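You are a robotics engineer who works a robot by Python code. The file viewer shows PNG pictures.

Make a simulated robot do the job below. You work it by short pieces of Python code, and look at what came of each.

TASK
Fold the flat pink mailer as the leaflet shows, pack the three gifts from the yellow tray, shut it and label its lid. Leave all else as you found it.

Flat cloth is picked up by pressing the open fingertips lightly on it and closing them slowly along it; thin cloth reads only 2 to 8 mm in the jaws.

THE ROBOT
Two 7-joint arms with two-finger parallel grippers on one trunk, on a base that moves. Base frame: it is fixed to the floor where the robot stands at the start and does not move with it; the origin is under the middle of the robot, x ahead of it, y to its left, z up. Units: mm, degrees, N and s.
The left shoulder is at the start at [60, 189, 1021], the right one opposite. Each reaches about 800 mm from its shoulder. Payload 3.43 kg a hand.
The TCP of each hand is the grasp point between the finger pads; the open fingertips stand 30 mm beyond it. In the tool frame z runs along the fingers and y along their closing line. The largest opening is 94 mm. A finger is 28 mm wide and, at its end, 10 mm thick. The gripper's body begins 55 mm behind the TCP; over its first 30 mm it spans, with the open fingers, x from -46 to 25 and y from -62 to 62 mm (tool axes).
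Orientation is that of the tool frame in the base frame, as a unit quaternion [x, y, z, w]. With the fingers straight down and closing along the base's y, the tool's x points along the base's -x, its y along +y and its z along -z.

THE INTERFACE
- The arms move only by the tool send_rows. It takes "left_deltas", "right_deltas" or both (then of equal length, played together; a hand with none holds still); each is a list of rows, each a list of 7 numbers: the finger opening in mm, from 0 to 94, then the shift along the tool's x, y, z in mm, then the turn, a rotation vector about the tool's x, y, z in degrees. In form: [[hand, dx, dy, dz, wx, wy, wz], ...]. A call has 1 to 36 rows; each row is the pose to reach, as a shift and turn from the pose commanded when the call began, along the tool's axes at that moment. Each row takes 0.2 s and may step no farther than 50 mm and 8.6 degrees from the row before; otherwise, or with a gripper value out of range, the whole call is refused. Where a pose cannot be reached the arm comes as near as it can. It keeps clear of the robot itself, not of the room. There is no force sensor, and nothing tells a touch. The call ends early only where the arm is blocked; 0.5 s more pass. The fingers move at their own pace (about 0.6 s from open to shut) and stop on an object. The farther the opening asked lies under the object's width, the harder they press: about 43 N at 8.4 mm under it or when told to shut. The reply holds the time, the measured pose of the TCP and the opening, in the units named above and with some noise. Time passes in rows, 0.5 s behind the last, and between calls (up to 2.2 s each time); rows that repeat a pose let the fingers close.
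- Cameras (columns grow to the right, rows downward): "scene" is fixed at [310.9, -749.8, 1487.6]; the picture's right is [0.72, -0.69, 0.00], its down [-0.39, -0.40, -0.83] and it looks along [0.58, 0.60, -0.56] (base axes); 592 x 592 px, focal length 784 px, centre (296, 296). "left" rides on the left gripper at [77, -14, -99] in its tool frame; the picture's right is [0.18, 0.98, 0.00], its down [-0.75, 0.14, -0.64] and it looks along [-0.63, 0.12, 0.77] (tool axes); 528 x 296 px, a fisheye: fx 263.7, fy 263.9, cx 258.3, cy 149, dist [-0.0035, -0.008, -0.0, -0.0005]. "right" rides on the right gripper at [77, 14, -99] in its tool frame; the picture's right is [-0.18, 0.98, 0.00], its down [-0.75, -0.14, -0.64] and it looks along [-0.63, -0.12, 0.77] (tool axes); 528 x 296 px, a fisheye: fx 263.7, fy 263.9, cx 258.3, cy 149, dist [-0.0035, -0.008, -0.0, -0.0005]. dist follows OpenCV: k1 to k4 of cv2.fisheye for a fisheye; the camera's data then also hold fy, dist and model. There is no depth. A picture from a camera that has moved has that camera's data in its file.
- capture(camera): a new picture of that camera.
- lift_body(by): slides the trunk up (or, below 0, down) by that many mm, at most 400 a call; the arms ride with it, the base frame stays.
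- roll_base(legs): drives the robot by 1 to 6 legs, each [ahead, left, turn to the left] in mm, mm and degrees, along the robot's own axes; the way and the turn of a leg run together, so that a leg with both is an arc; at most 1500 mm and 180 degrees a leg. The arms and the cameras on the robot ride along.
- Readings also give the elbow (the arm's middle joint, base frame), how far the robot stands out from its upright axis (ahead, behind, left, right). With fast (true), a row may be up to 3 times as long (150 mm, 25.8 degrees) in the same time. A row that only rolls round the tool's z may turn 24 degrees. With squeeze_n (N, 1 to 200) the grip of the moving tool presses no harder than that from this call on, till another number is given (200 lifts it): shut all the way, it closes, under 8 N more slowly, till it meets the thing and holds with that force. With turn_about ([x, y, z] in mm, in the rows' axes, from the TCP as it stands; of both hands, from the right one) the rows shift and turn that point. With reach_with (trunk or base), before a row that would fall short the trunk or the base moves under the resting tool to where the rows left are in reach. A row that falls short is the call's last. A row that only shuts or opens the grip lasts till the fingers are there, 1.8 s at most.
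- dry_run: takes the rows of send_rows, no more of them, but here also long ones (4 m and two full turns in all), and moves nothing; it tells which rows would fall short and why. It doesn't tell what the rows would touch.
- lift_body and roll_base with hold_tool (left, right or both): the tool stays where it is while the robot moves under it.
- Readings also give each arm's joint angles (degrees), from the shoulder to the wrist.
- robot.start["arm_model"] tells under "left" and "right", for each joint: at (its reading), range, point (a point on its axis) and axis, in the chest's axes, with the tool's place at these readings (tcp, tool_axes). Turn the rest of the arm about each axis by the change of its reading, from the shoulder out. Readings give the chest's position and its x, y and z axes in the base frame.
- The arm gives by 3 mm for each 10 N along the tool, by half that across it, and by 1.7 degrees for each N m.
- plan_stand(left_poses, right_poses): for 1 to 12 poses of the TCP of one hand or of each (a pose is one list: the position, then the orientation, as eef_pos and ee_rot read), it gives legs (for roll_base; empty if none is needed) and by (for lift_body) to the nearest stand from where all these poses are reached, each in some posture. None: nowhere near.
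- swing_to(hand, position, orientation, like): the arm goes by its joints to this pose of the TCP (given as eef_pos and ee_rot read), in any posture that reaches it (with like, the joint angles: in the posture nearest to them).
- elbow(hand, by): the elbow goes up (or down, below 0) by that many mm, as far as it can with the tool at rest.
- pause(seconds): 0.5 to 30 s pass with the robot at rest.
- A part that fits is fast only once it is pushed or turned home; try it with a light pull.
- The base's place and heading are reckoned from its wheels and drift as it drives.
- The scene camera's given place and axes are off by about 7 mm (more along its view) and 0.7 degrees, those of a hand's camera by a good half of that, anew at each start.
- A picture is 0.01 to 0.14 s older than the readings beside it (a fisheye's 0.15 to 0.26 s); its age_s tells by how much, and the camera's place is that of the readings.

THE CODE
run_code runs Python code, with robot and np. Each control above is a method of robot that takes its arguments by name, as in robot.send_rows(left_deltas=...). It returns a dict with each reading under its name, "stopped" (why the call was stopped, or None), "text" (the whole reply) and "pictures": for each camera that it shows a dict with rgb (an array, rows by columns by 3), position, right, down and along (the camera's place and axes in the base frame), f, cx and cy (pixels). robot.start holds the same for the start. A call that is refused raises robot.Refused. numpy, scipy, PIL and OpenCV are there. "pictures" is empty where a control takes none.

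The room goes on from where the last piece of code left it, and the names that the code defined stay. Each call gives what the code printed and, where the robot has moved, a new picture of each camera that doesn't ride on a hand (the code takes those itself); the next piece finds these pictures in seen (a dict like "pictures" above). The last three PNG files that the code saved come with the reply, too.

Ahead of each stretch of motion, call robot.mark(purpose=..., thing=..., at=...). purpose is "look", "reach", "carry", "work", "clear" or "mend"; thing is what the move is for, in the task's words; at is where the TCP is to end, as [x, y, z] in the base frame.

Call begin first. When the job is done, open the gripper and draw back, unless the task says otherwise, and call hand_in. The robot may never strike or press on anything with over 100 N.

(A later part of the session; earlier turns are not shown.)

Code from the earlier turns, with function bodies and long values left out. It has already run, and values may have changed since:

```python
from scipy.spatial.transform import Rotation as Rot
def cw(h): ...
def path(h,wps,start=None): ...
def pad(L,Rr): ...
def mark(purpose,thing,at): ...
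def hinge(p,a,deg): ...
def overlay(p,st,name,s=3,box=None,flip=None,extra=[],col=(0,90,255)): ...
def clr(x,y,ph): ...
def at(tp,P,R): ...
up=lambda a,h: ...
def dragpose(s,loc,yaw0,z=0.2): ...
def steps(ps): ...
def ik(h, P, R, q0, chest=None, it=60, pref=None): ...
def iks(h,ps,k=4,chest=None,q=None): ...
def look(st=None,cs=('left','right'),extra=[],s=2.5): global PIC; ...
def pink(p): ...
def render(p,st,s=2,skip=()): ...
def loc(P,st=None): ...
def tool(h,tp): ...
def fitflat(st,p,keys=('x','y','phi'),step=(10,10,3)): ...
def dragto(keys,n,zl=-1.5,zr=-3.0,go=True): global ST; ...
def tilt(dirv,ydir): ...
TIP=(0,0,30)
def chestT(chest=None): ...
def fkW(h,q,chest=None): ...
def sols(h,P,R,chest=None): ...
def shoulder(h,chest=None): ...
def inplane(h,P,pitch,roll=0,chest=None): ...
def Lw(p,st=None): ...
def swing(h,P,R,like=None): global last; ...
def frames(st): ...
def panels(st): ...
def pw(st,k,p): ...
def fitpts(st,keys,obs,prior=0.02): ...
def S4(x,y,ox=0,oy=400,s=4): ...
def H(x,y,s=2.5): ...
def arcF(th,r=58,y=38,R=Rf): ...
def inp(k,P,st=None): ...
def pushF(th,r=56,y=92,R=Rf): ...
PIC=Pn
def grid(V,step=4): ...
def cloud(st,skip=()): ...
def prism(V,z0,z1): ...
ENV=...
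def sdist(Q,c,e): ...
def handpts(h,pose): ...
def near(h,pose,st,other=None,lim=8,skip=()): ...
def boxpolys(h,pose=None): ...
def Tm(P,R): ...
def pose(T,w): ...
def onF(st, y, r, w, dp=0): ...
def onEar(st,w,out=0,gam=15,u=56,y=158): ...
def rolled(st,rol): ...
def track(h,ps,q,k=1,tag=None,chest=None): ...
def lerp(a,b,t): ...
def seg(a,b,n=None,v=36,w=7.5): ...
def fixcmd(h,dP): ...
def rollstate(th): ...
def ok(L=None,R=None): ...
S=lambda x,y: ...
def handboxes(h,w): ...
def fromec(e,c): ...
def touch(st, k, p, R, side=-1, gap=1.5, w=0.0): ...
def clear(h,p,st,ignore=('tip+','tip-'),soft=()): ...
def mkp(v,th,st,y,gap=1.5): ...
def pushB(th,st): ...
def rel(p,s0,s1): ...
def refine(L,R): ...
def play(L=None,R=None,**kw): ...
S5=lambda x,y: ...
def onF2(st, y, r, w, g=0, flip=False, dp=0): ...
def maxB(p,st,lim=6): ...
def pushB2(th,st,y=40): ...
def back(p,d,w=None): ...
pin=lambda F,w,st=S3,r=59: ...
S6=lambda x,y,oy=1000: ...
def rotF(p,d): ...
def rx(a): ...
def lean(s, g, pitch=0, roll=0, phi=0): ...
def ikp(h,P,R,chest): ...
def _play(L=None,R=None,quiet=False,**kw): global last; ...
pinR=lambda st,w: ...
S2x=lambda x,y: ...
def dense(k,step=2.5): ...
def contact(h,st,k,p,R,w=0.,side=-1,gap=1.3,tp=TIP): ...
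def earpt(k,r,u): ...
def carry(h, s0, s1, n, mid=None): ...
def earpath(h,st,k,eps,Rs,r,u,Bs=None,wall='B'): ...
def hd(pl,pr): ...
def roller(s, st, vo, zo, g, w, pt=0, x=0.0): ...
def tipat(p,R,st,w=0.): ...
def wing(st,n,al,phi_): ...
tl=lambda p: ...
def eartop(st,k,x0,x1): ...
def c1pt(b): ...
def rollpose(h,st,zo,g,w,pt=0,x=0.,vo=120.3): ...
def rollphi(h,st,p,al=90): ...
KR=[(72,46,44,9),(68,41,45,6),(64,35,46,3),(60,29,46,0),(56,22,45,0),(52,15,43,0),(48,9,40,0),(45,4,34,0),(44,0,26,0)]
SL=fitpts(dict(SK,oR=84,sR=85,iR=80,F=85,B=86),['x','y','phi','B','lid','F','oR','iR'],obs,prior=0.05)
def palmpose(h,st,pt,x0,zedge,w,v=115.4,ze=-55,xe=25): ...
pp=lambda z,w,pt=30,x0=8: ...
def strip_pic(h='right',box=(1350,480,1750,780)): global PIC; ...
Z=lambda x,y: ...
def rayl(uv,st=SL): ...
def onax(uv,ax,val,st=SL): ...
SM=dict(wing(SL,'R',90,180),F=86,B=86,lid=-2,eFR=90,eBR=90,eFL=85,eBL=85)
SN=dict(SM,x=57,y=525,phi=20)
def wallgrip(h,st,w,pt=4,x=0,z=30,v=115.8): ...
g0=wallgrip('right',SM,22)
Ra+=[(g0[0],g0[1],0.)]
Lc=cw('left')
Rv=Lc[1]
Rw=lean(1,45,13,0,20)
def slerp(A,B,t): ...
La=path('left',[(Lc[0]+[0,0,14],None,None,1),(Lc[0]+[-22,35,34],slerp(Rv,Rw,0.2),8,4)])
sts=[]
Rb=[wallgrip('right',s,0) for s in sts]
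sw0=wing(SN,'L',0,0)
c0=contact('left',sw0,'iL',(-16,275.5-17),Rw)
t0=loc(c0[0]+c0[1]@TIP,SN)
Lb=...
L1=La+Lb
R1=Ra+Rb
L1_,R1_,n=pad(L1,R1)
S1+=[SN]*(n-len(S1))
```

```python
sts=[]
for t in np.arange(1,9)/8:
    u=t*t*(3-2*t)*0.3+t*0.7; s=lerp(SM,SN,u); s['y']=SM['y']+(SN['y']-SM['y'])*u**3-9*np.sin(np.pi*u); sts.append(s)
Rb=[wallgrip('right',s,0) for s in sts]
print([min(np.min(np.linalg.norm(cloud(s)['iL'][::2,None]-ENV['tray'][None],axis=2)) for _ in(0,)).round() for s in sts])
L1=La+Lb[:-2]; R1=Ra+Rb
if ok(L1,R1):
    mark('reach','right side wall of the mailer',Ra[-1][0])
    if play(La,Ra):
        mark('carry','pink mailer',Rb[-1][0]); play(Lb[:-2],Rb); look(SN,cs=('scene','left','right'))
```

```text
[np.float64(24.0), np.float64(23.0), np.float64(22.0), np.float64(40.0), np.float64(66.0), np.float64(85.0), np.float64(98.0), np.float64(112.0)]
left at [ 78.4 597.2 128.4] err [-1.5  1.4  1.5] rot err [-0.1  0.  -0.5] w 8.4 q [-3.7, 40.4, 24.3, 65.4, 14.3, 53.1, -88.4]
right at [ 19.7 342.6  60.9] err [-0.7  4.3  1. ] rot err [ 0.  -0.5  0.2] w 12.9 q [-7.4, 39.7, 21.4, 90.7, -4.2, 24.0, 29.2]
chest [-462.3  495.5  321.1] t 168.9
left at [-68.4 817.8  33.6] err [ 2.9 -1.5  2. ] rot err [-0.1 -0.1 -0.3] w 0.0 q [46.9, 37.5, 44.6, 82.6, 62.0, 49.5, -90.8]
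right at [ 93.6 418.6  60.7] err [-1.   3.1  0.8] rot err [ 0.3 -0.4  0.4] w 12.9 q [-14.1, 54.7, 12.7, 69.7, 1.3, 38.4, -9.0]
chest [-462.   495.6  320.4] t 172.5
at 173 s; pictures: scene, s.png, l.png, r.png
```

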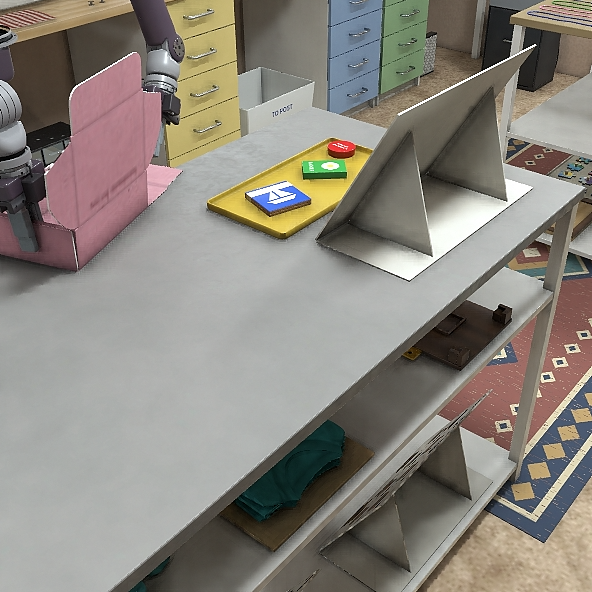

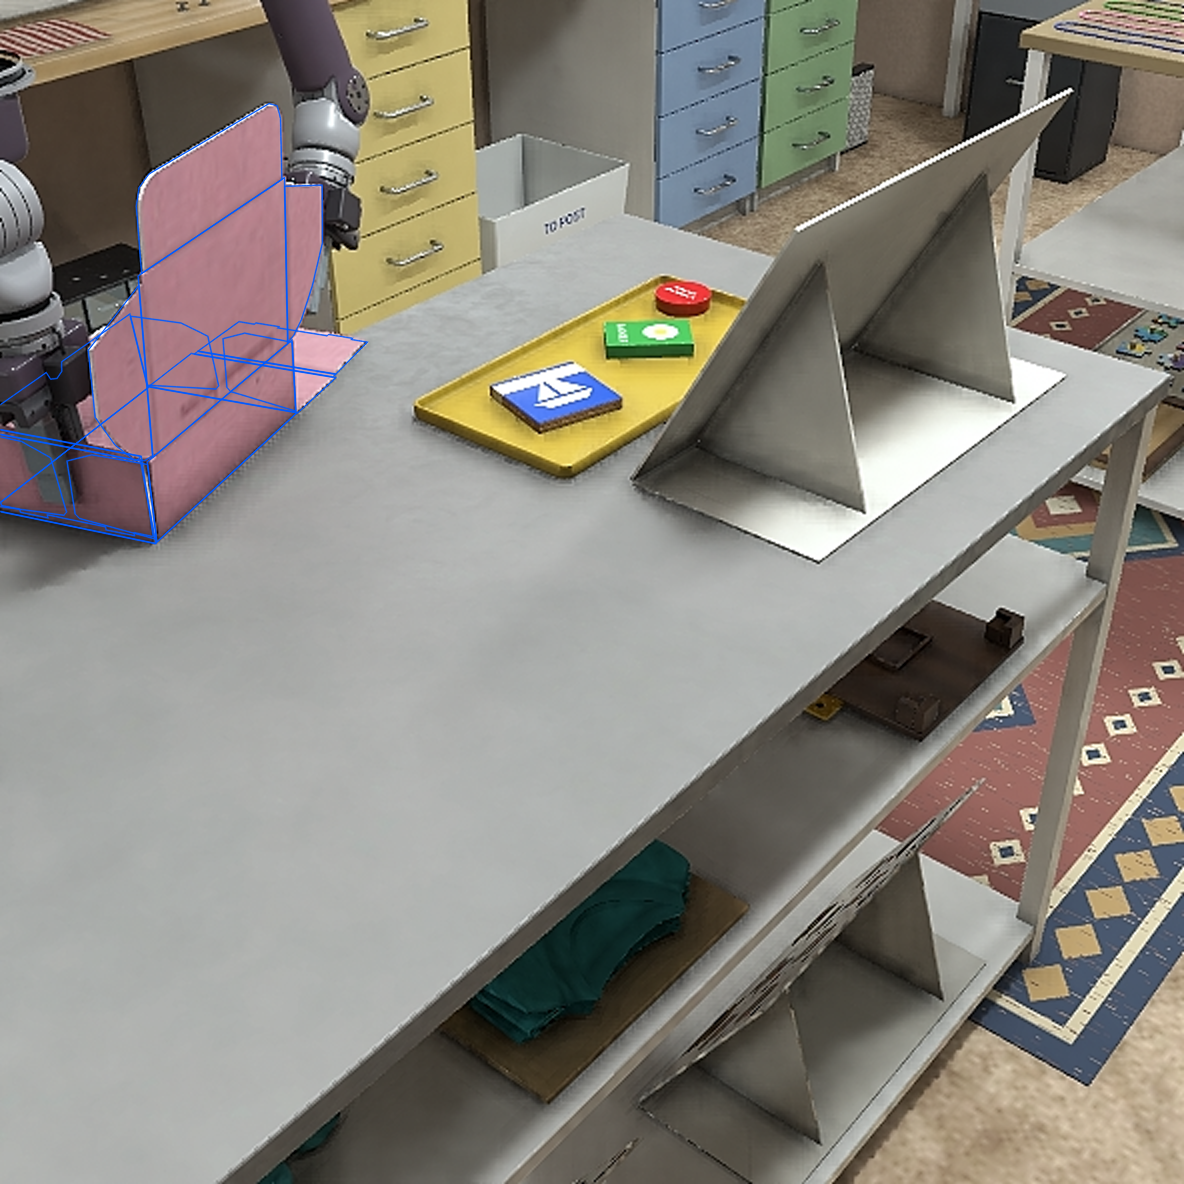

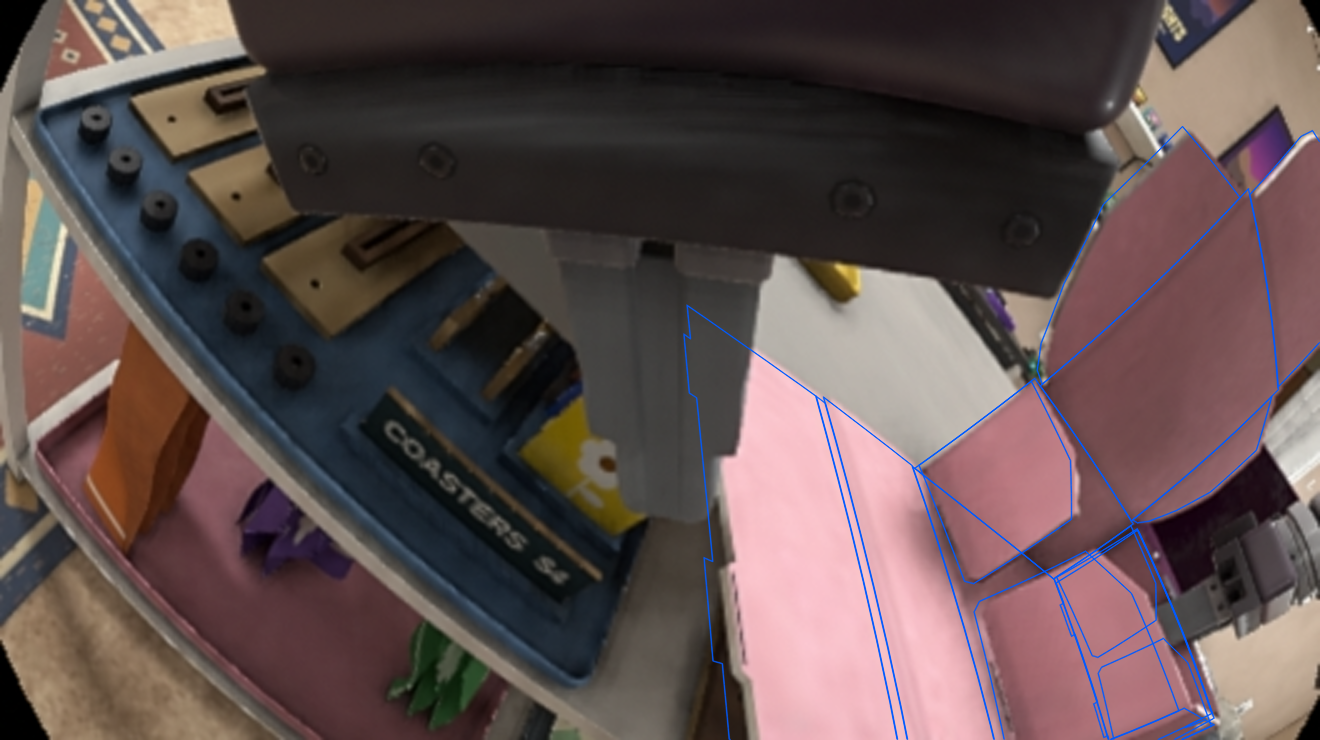

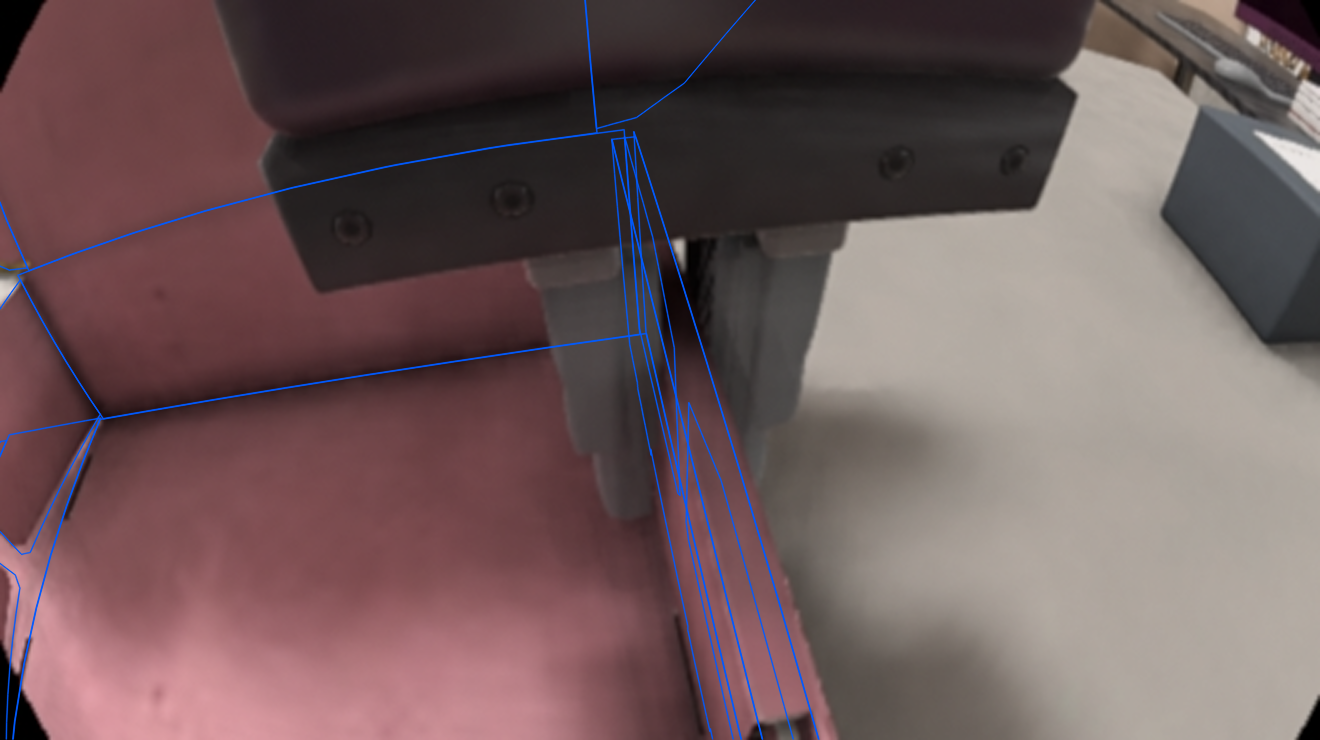

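```python
obs=[('scene','tuck',(374,94),S2x(273,104)),('scene','dL',(278,175),S2x(322,185)),('scene','iL',(73,275.5),S2x(365,340)),('scene','base',(79,-118.5),S2x(157,541)),('scene','oR',(79.5,-194.5),S2x(148,459)),
('left','iL',(-28,278.5),H(724,566)),('left','iL',(-55,278.5),H(733,672)),('left','eBL',(135,191.5),H(1079,512)),('left','dL',(278,175),H(1186,131)),('left','base',(79,118),H(917,468)),('left','eFL',(-135,191.5),H(1092,555)),
('right','base',(55,112.3),H(91,455)),('right','base',(28,112.3),H(66,519)),('right','base',(-28,112.3),H(28,638))]
SO=fitpts(SN,['x','y','phi','B','eBL','eFL','oL'],obs,prior=0.1); ph=SO['phi']
Rw=lean(1,45,13,0,ph); a0=min(0,SO['oL'])
als=[a0,9,19,30,41,52,63]; phs=[0,0,1,3,5,8,12]
ins=np.interp(als,[0,30,52],[18,27,36]); xs=np.interp(als,[0,40],[-16,0])
sw=[wing(SO,'L',a,f) for a,f in zip(als,phs)]
Lc=[contact('left',s,'iL',(x,275.5-i),Rw) for s,i,x in zip(sw,ins,xs)]
t0=loc(Lc[0][0]+Lc[0][1]@TIP,SO); Lm=path('left',[(*tipat(t0+[0,9,-7],Rw,SO),2)])
sw2=[wing(SO,'L',a,f) for a,f in((72,17),(81,24),(88,35))]
Lp=[contact('left',s,'iL',(0,238),lean(1,45.5,pt,0,ph),w=w,tp=(0,-w/2-5,30)) for s,w,pt in zip(sw2,(14,30,44),(12,11,10))]
Lk=[rollpose('left',SO,*k) for k in KR[:-1]]; sk=[wing(SO,'L',90,rollphi('left',SO,p)[0]) for p in Lk]
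L1=Lm+Lc+Lp+Lk; S1=[sw[0]]*len(Lm)+sw+sw2+sk
for p,s in zip(L1,S1): print(s['oL'],2*s['sL'],loc(p[0],SO).round(),p[2],near('left',p,s,cw('right'),lim=6,skip=('iL','oL','sL','eFL','eBL')))
iks('left',L1,3); print(ok(L1))
```

```text
{'x': 59.3, 'y': 524.3, 'phi': 21.0, 'z': 1.8, 'F': 86, 'rol': 0, 'pit': 0, 'B': 86.0, 'lid': -2, 'oL': 1.2, 'oR': 90, 'eBR': 90, 'dR': 0, 'eBL': 80.9, 'eFL': 89.9, 'eFR': 90, 'sR': 90.0, 'iR': 90.0} res [0.6 0.9 1.1 1.9 2.1 1.  0.4 4.5 1.6 1.6 0.9 3.  2.7 6.7]
0 0.0 [-19. 305.   2.] 0.0 
0 0.0 [-23. 287. -29.] 0.0 
0 0.0 [-23. 278. -22.] 0.0 
9 0.0 [-19. 280.   7.] 0.0 
19 1.0 [-15. 275.  38.] 0.0 
30 3.0 [-11. 263.  71.] 0.0 
41 5.0 [ -7. 243.  97.] 0.0 
52 8.0 [ -7. 219. 115.] 0.0 
63 12.0 [ -7. 197. 131.] 0.0 
72 17.0 [ -6. 180. 129.] 14 
81 24.0 [ -6. 161. 127.] 30 
88 35.0 [ -5. 143. 119.] 44 
90 56.0 [ -5. 128. 108.] 44 
90 67.0 [ -3. 124. 105.] 45 
90 79.0 [ -2. 119. 102.] 46 
90 91.0 [  0. 115.  97.] 46 
90 105.0 [ -0. 111.  92.] 45 
90 118.0 [ -0. 107.  87.] 43 
90 130.0 [  0. 105.  81.] 40 
90 142.0 [ -0. 105.  76.] 34 
left 2 [-62. 776. -22.] [  42.   52.   36.   92.   88.   46. -103.] 0.0
left 5 [-45. 766.  71.] [ 39.  40.  26. 108.  85.  47. -94.] 0.0
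left 8 [-18. 706. 131.] [ 27.  31.  20. 117.  92.  45. -86.] 0.0
left 11 [  3. 656. 119.] [ 18.  34.  20. 114.  96.  44. -83.] 0.0
left 14 [ 15. 635. 102.] [ 11.  36.  18. 107.  79.  34. -60.] 0.0
left 17 [ 21. 624.  87.] [ 0. 38. 17. 99. 34. 25. -9.] 0.0
left 19 [ 22. 623.  76.] [-5. 39. 19. 92.  7. 28. 21.] 0.0
True
at 173 s; pictures: scene
```

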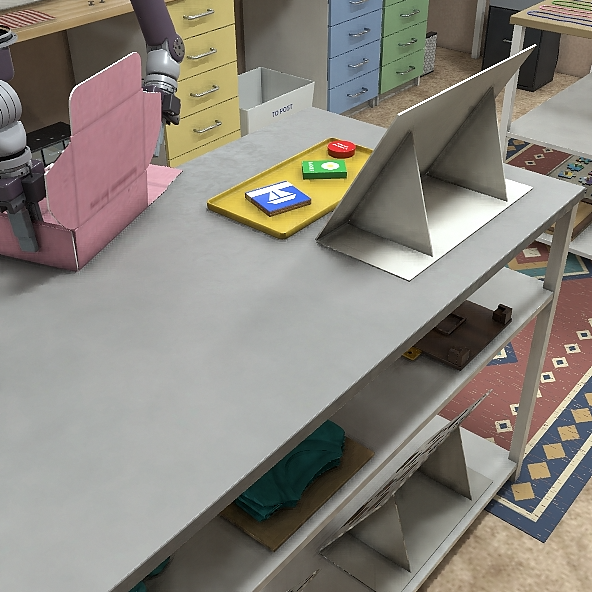

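```python
mark('work','left side wall of the mailer',Lk[1][0]); play(Lm+Lc+Lp+Lk[:2]); look(sk[1],cs=('left','right'))
```

```text
left at [ 11.1 639.2 109.1] err [-0.9  0.5  3.8] rot err [ 0.1 -0.  -0.3] w 45.2 q [13.9, 22.1, 42.8, 93.9, 82.5, 39.3, -64.4]
right at [ 93.7 418.2  60.8] err [-1.   2.7  0.9] rot err [ 0.1 -0.8  0.5] w 12.9 q [-14.1, 54.6, 12.9, 69.9, 0.8, 37.7, -8.6]
chest [-462.5  496.   319.1] t 176.0
at 176 s; pictures: scene, l.png, r.png
```

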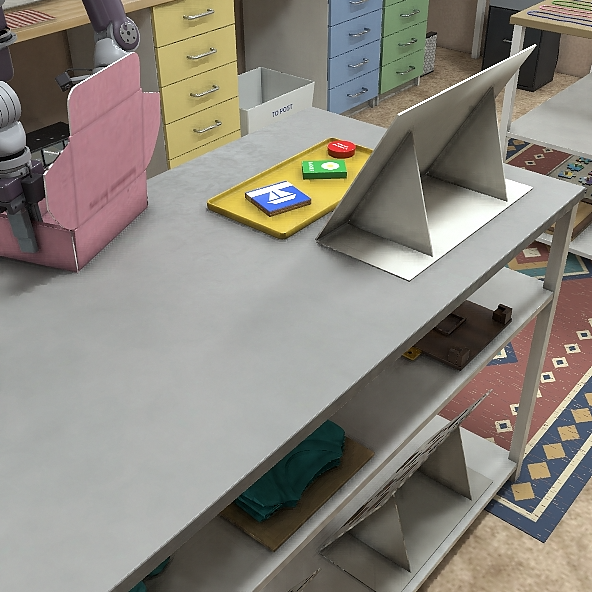

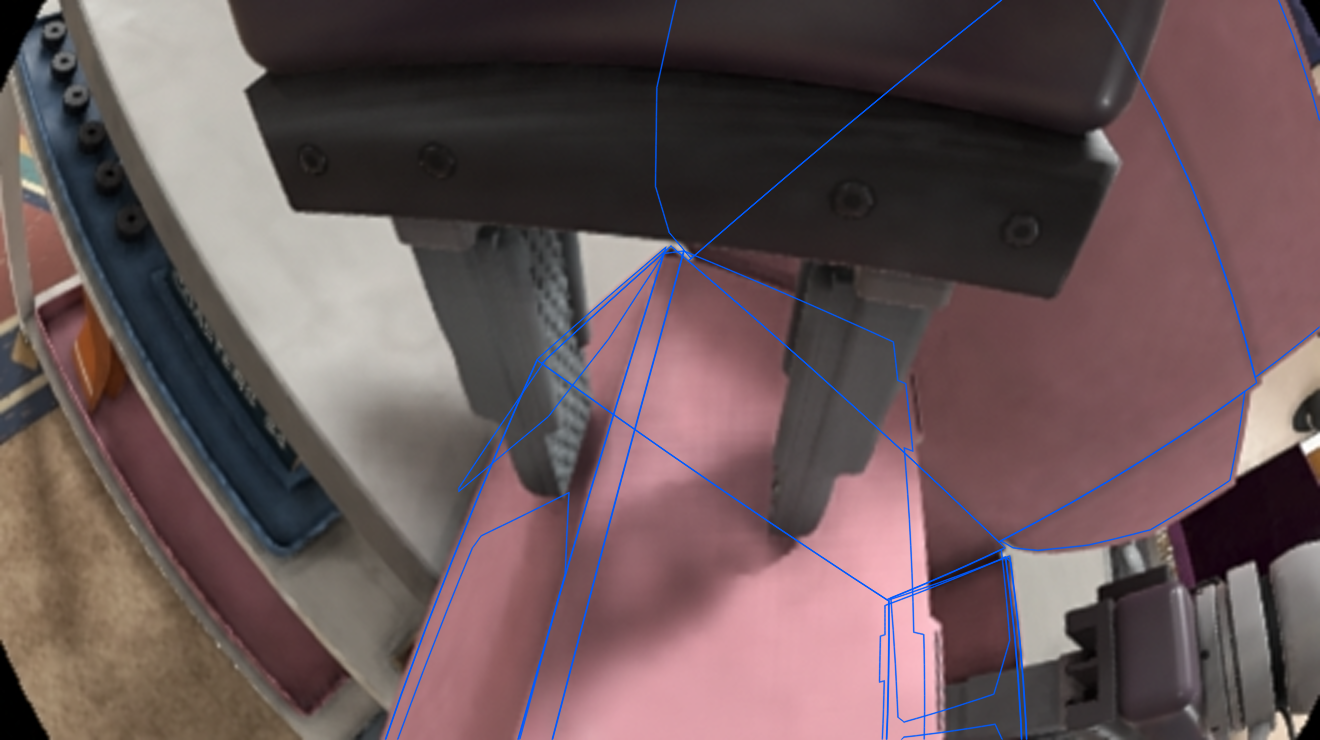

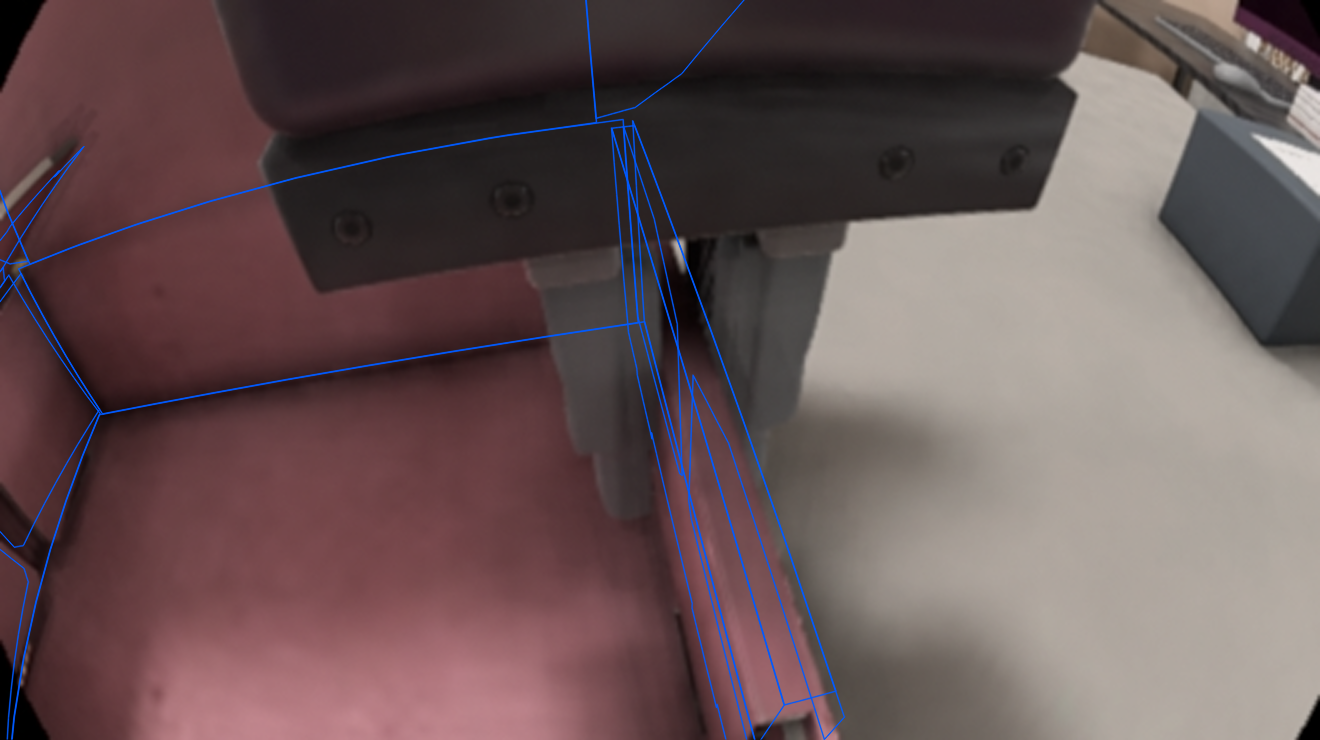

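```python
pl=lambda z,w,pt=30,x0=8: palmpose('left',SO,pt,x0,z,w,v=min(115.7,122.3-w/2),ze=-57.5,xe=22)
Lt=[tipat((2,122-26/2,36),lean(1,0,7,0,ph),SO,26),tipat((4,122.3-21/2,26),lean(1,0,15,0,ph),SO,21),tipat((6,122.3-18/2,21),lean(1,0,23,0,ph),SO,18),pl(87,15)]
L1=Lk[2:]+Lt+[pl(87,3)]
print([near('left',p,wing(SO,'L',90,170),cw('right'),lim=5,skip=('iL','oL','sL','eFL','eBL')) for p in L1]); iks('left',L1,2)
if ok(L1+[pl(69,3)]):
    mark('work','left inner wall of the mailer',pl(79,3)[0])
    if play(L1):
        play([pl(83,0),pl(78,0),pl(73,0),pl(69,0),pl(68,0)],squeeze_n=10)
        print('edge z',tool('left',(22,0,-57.5))[2]); strip_pic('left',(750,480,1250,800)); overlay(PIC['left'],None,'l.png')
```

```text
['', '', '', '', '', '', '', '', '', '', '']
left 1 [ 18. 631.  97.] [  8.  34.  22.  99.  62.  32. -42.] 0.0
left 3 [ 21. 624.  87.] [ 0. 37. 18. 98. 34. 25. -8.] 0.0
left 5 [ 22. 623.  76.] [-5. 38. 20. 92.  7. 28. 21.] 0.0
left 7 [ 16. 627.  55.] [-10.  29.  37.  91. -40.  13.  71.] 0.0
left 9 [ 12. 629.  48.] [ -14.   16.   62.   83. -108.   19.  142.] 0.0
left 10 [ 11. 630.  48.] [ -14.   24.   48.   94. -121.   20.  155.] 0.0
left at [ 14.1 626.1  65.4] err [ 2.8 -3.7 17.2] rot err [-1.9 -1.2 -1.4] w 21.8 q [-13.2, 2.5, 78.8, 71.6, -89.3, 15.0, 120.8]
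right at [ 91.9 416.3  59. ] err [-2.7  0.8 -0.9] rot err [ 0.1 -1.1  0.2] w 12.9 q [-14.1, 56.1, 9.6, 72.1, 0.8, 37.2, -8.5]
chest [-463.4  494.2  316.8] t 178.6
left at [ 12.3 625.1  41.8] err [ 1.  -4.7 12.6] rot err [-1.  -0.6 -0.7] w 26.8 q [-13.9, 6.2, 81.4, 66.7, -90.1, 16.3, 122.6]
right at [ 93.9 417.7  61. ] err [-0.7  2.3  1.1] rot err [ 0.3 -0.8  0.4] w 12.9 q [-14.2, 55.9, 9.5, 72.1, 0.8, 37.6, -8.3]
chest [-464.2  492.4  318. ] t 179.6
edge z 80.40403695943223
at 180 s; pictures: scene, r2.png, l.png
```

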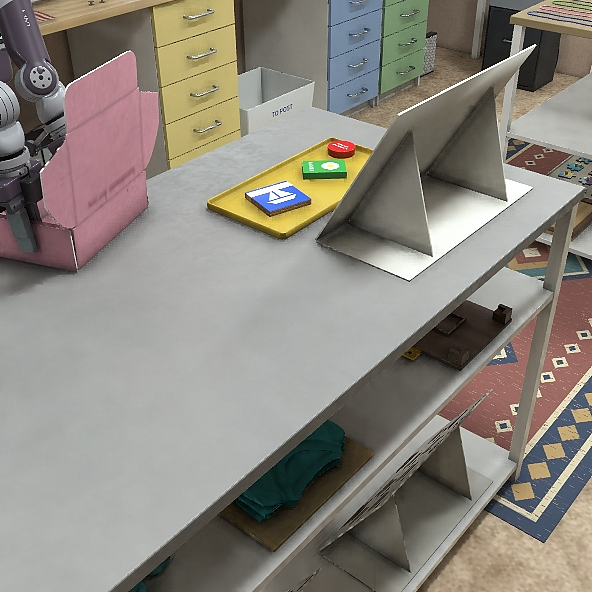

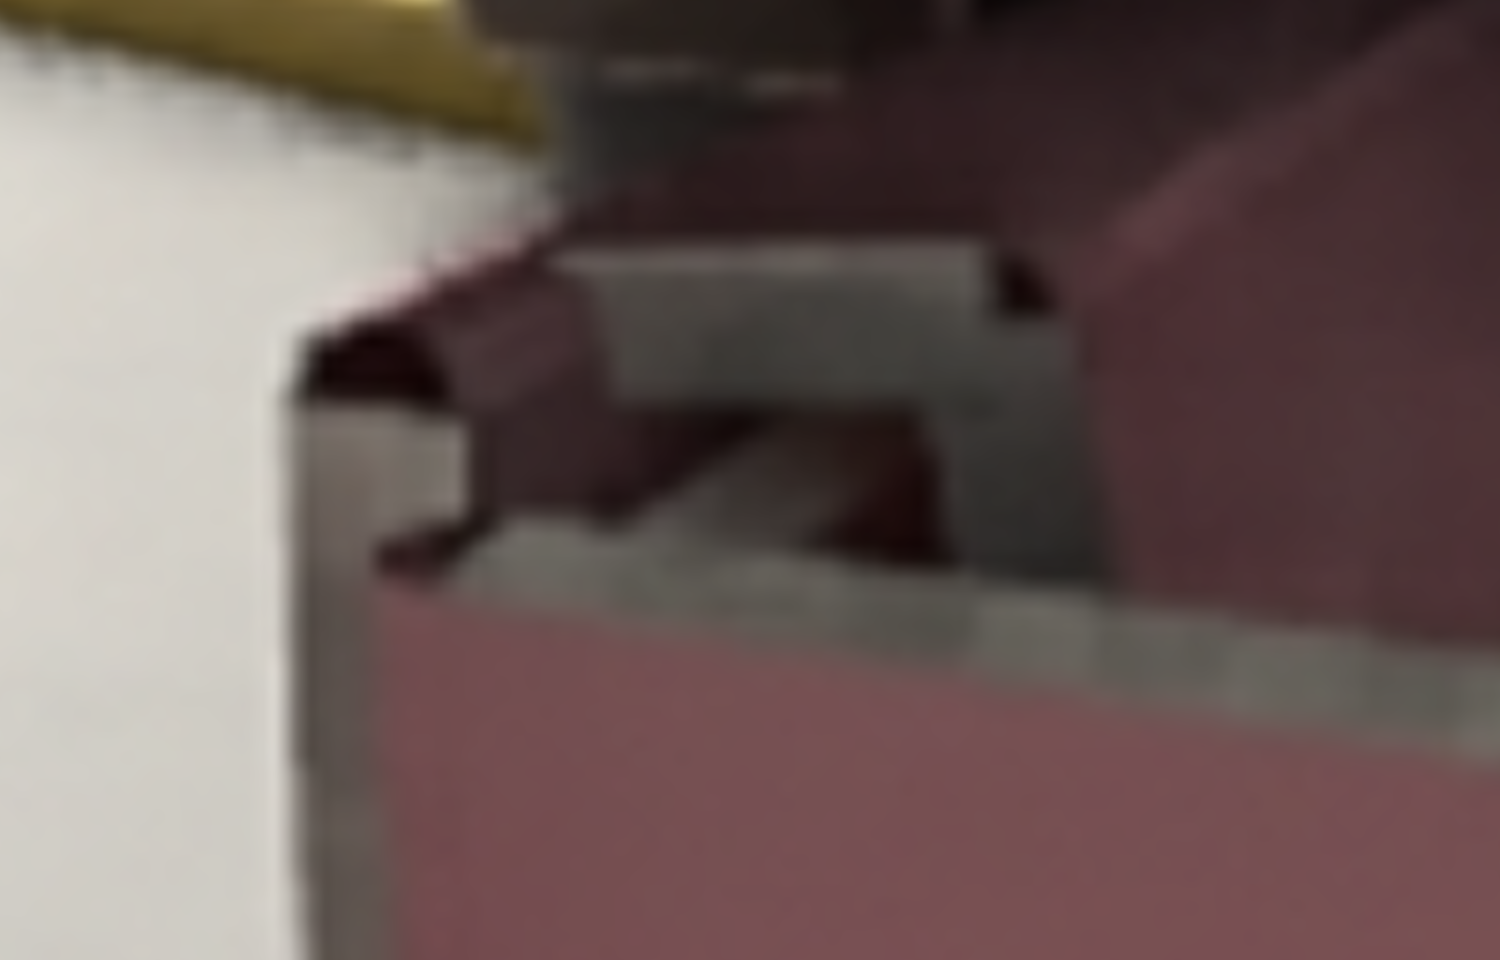

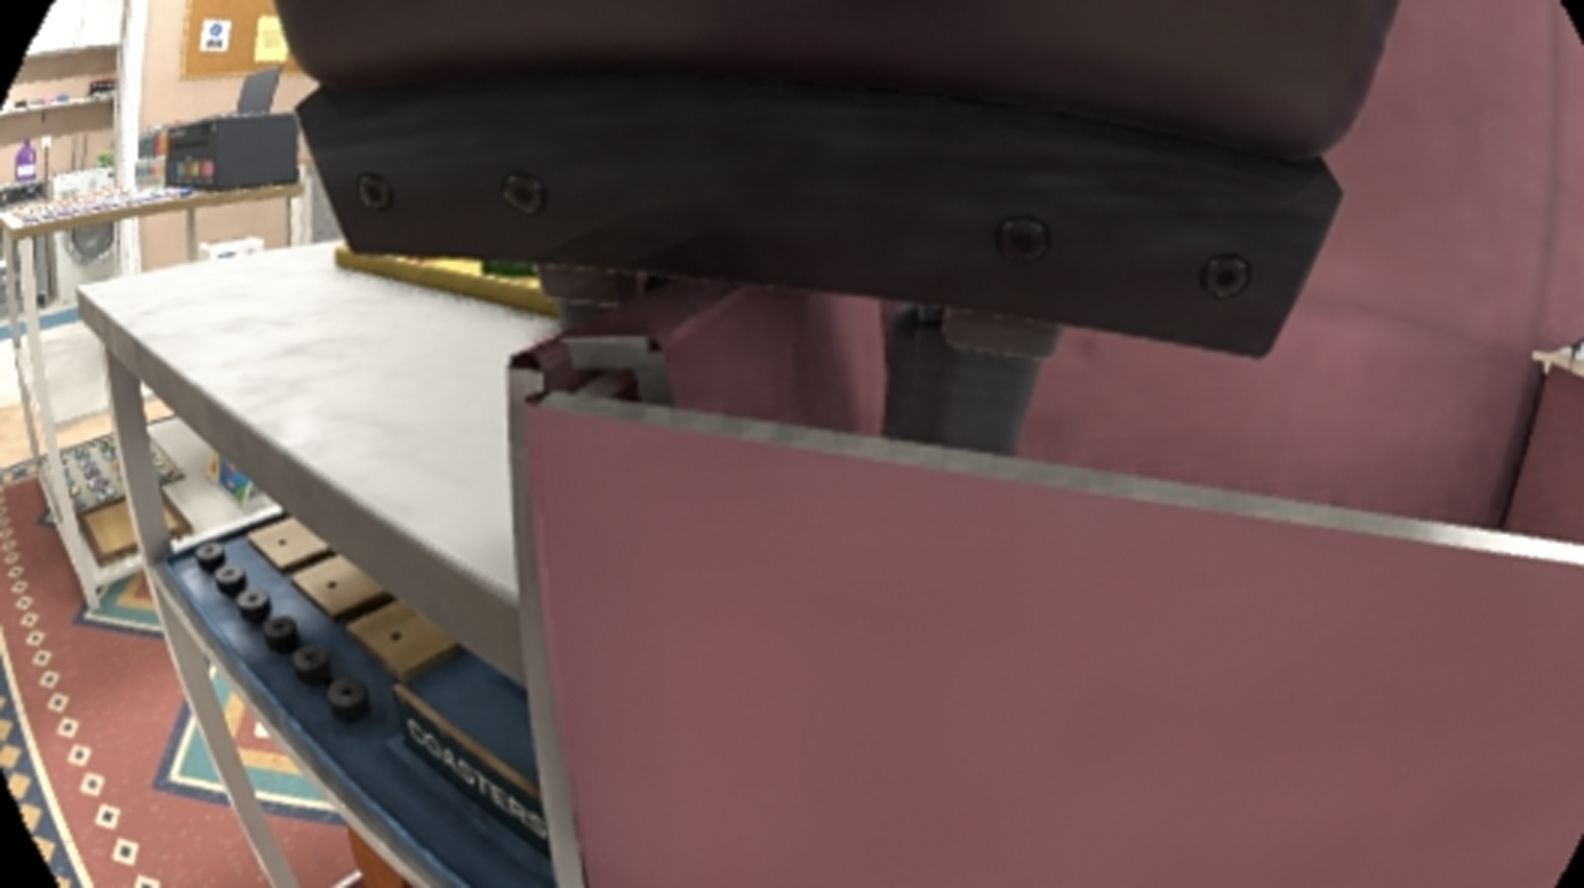

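```python
mark('mend','left inner wall of the mailer',pl(89,3)[0])
play([pl(78,27),pl(84,27),pl(86,21),pl(88,15),pl(89,9),pl(89,0)],squeeze_n=200)
print('edge z',tool('left',(22,0,-57.5))[2]); strip_pic('left',(750,520,1250,840))
```

```text
left at [  9.7 630.7  49.5] err [-1.6  0.9 -0.7] rot err [ 0.2  0.7 -0.3] w 12.7 q [-14.0, 6.1, 77.4, 71.2, -86.7, 17.3, 119.0]
right at [ 94.8 416.8  61.2] err [0.1 1.3 1.3] rot err [ 0.3 -0.4  0.4] w 12.9 q [-14.0, 55.7, 9.4, 72.3, 1.3, 38.1, -9.1]
chest [-461.5  494.2  318.3] t 181.1
edge z 88.80587313539547
at 181 s; pictures: scene, r2.png
```

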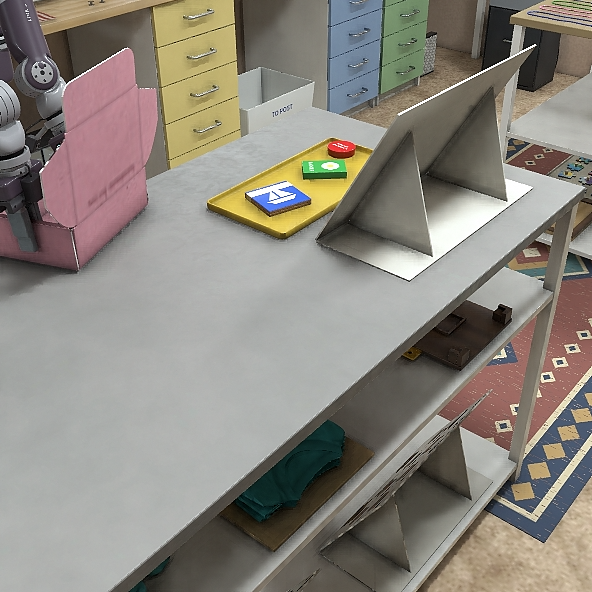

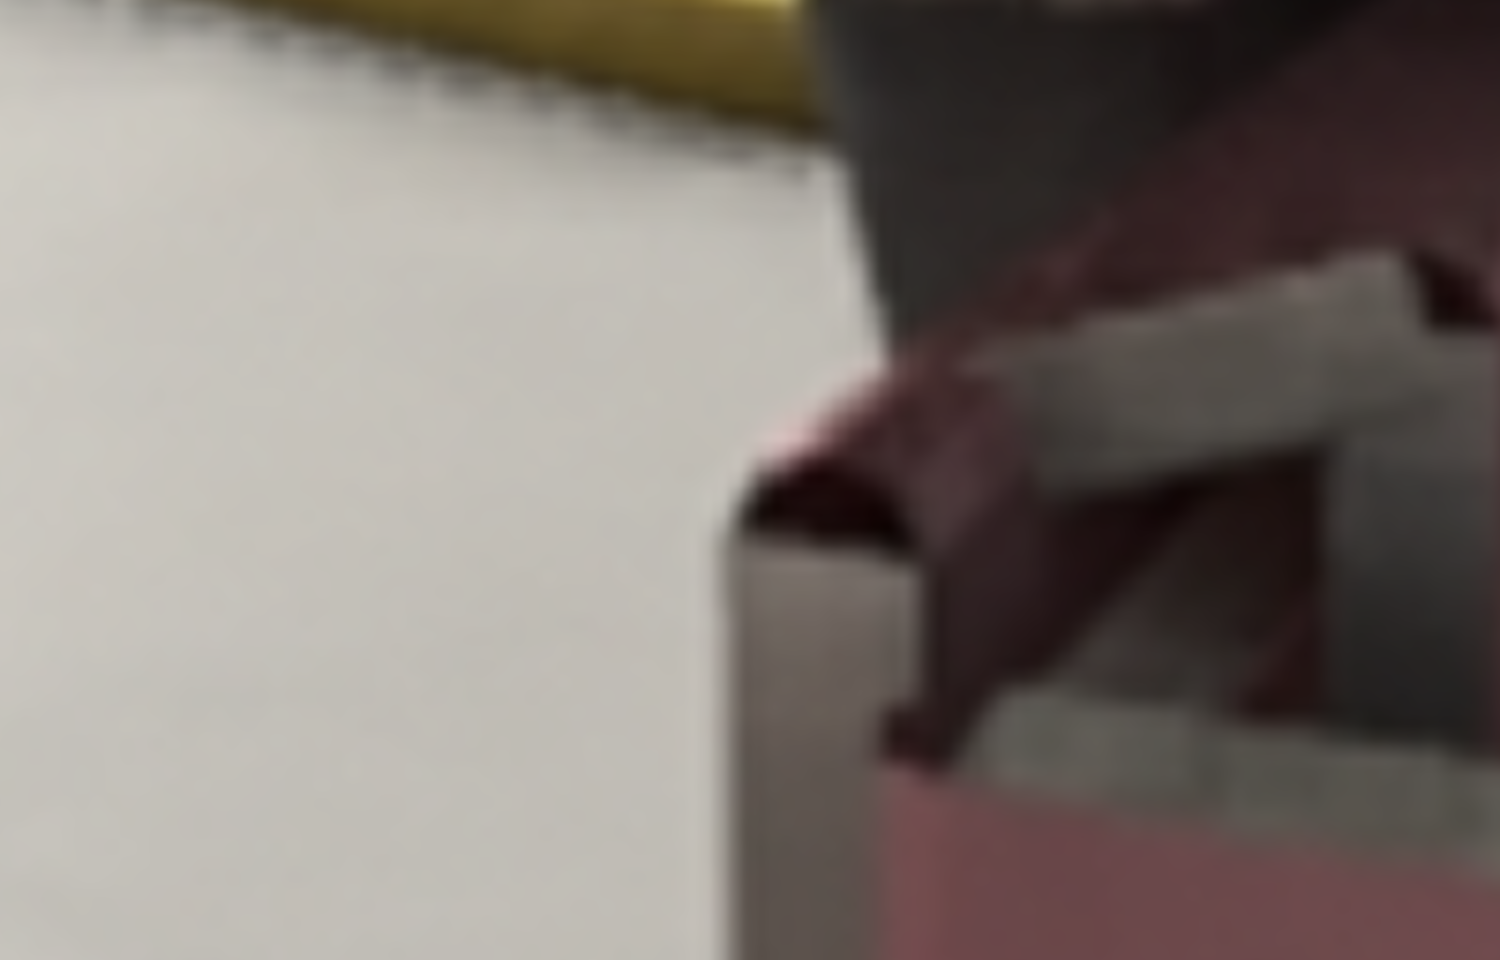

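```python
mark('work','left inner wall of the mailer',pl(79,3)[0])
play([pl(84,0),pl(79,0),pl(74,0),pl(70,0),pl(68.5,0)],squeeze_n=12)
print('edge z',tool('left',(22,0,-57.5))[2]); strip_pic('left',(850,480,1350,800))
```

```text
left at [ 10.2 629.2  40.7] err [-1.1 -0.6 11. ] rot err [-0.4  0.3 -0.3] w 13.8 q [-13.7, 7.1, 79.9, 67.7, -88.1, 16.6, 120.4]
right at [ 94.6 416.7  59.9] err [-0.1  1.2 -0. ] rot err [-0.2 -0.9  0.4] w 12.9 q [-14.1, 56.1, 9.4, 72.0, 0.3, 37.8, -8.1]
chest [-464.8  494.7  317.3] t 182.4
edge z 79.85245133244379
at 182 s; pictures: scene, r2.png
```

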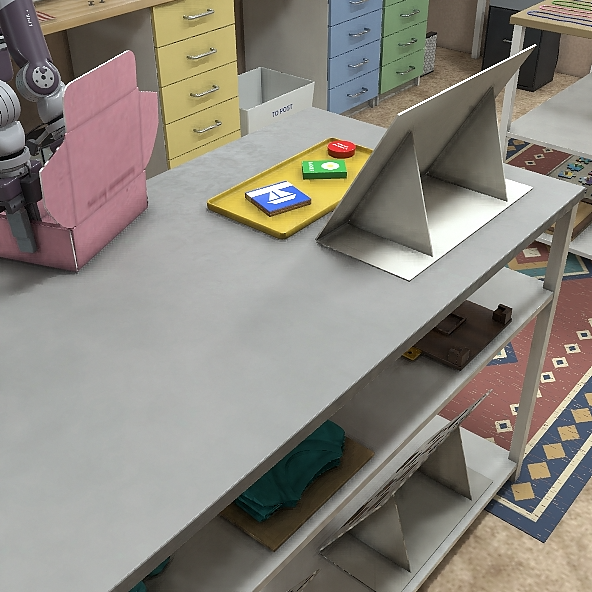

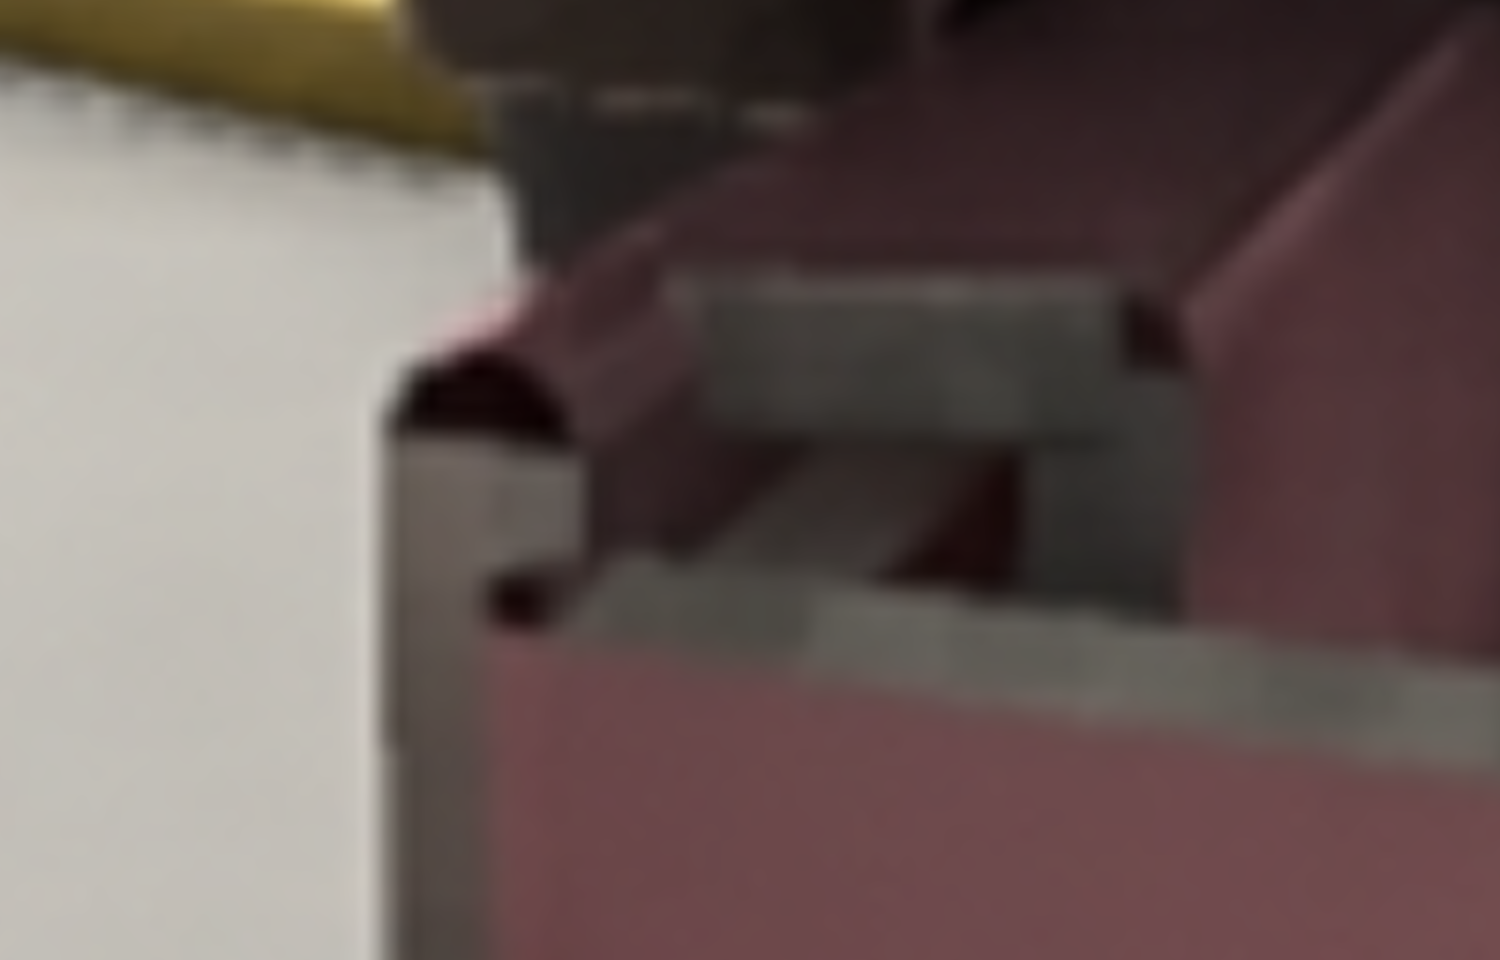

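```python
pl2=lambda z,w: palmpose('left',SO,30,8,z,w,v=115.7,ze=-57.5,xe=22)
mark('clear','left inner wall of the mailer',pl2(88,28)[0])
play([pl2(69,24),pl2(78,28),pl2(88,28)],squeeze_n=200)
strip_pic('left',(850,520,1350,840)); overlay(PIC['left'],None,'l.png'); overlay(PIC['right'],None,'r.png')
```

```text
left at [ 11.9 632.5  49.7] err [0.6 2.7 0.5] rot err [ 0.  -0.1 -0.3] w 27.6 q [-13.8, 4.8, 79.7, 69.4, -87.4, 17.3, 119.6]
right at [ 93.1 417.1  61.6] err [-1.5  1.6  1.7] rot err [-0.2 -0.2  0.4] w 12.9 q [-14.3, 56.0, 9.2, 71.9, 0.7, 38.6, -8.2]
chest [-461.4  495.6  316.4] t 184.4
at 184 s; pictures: scene, r2.png, l.png, r.png
```

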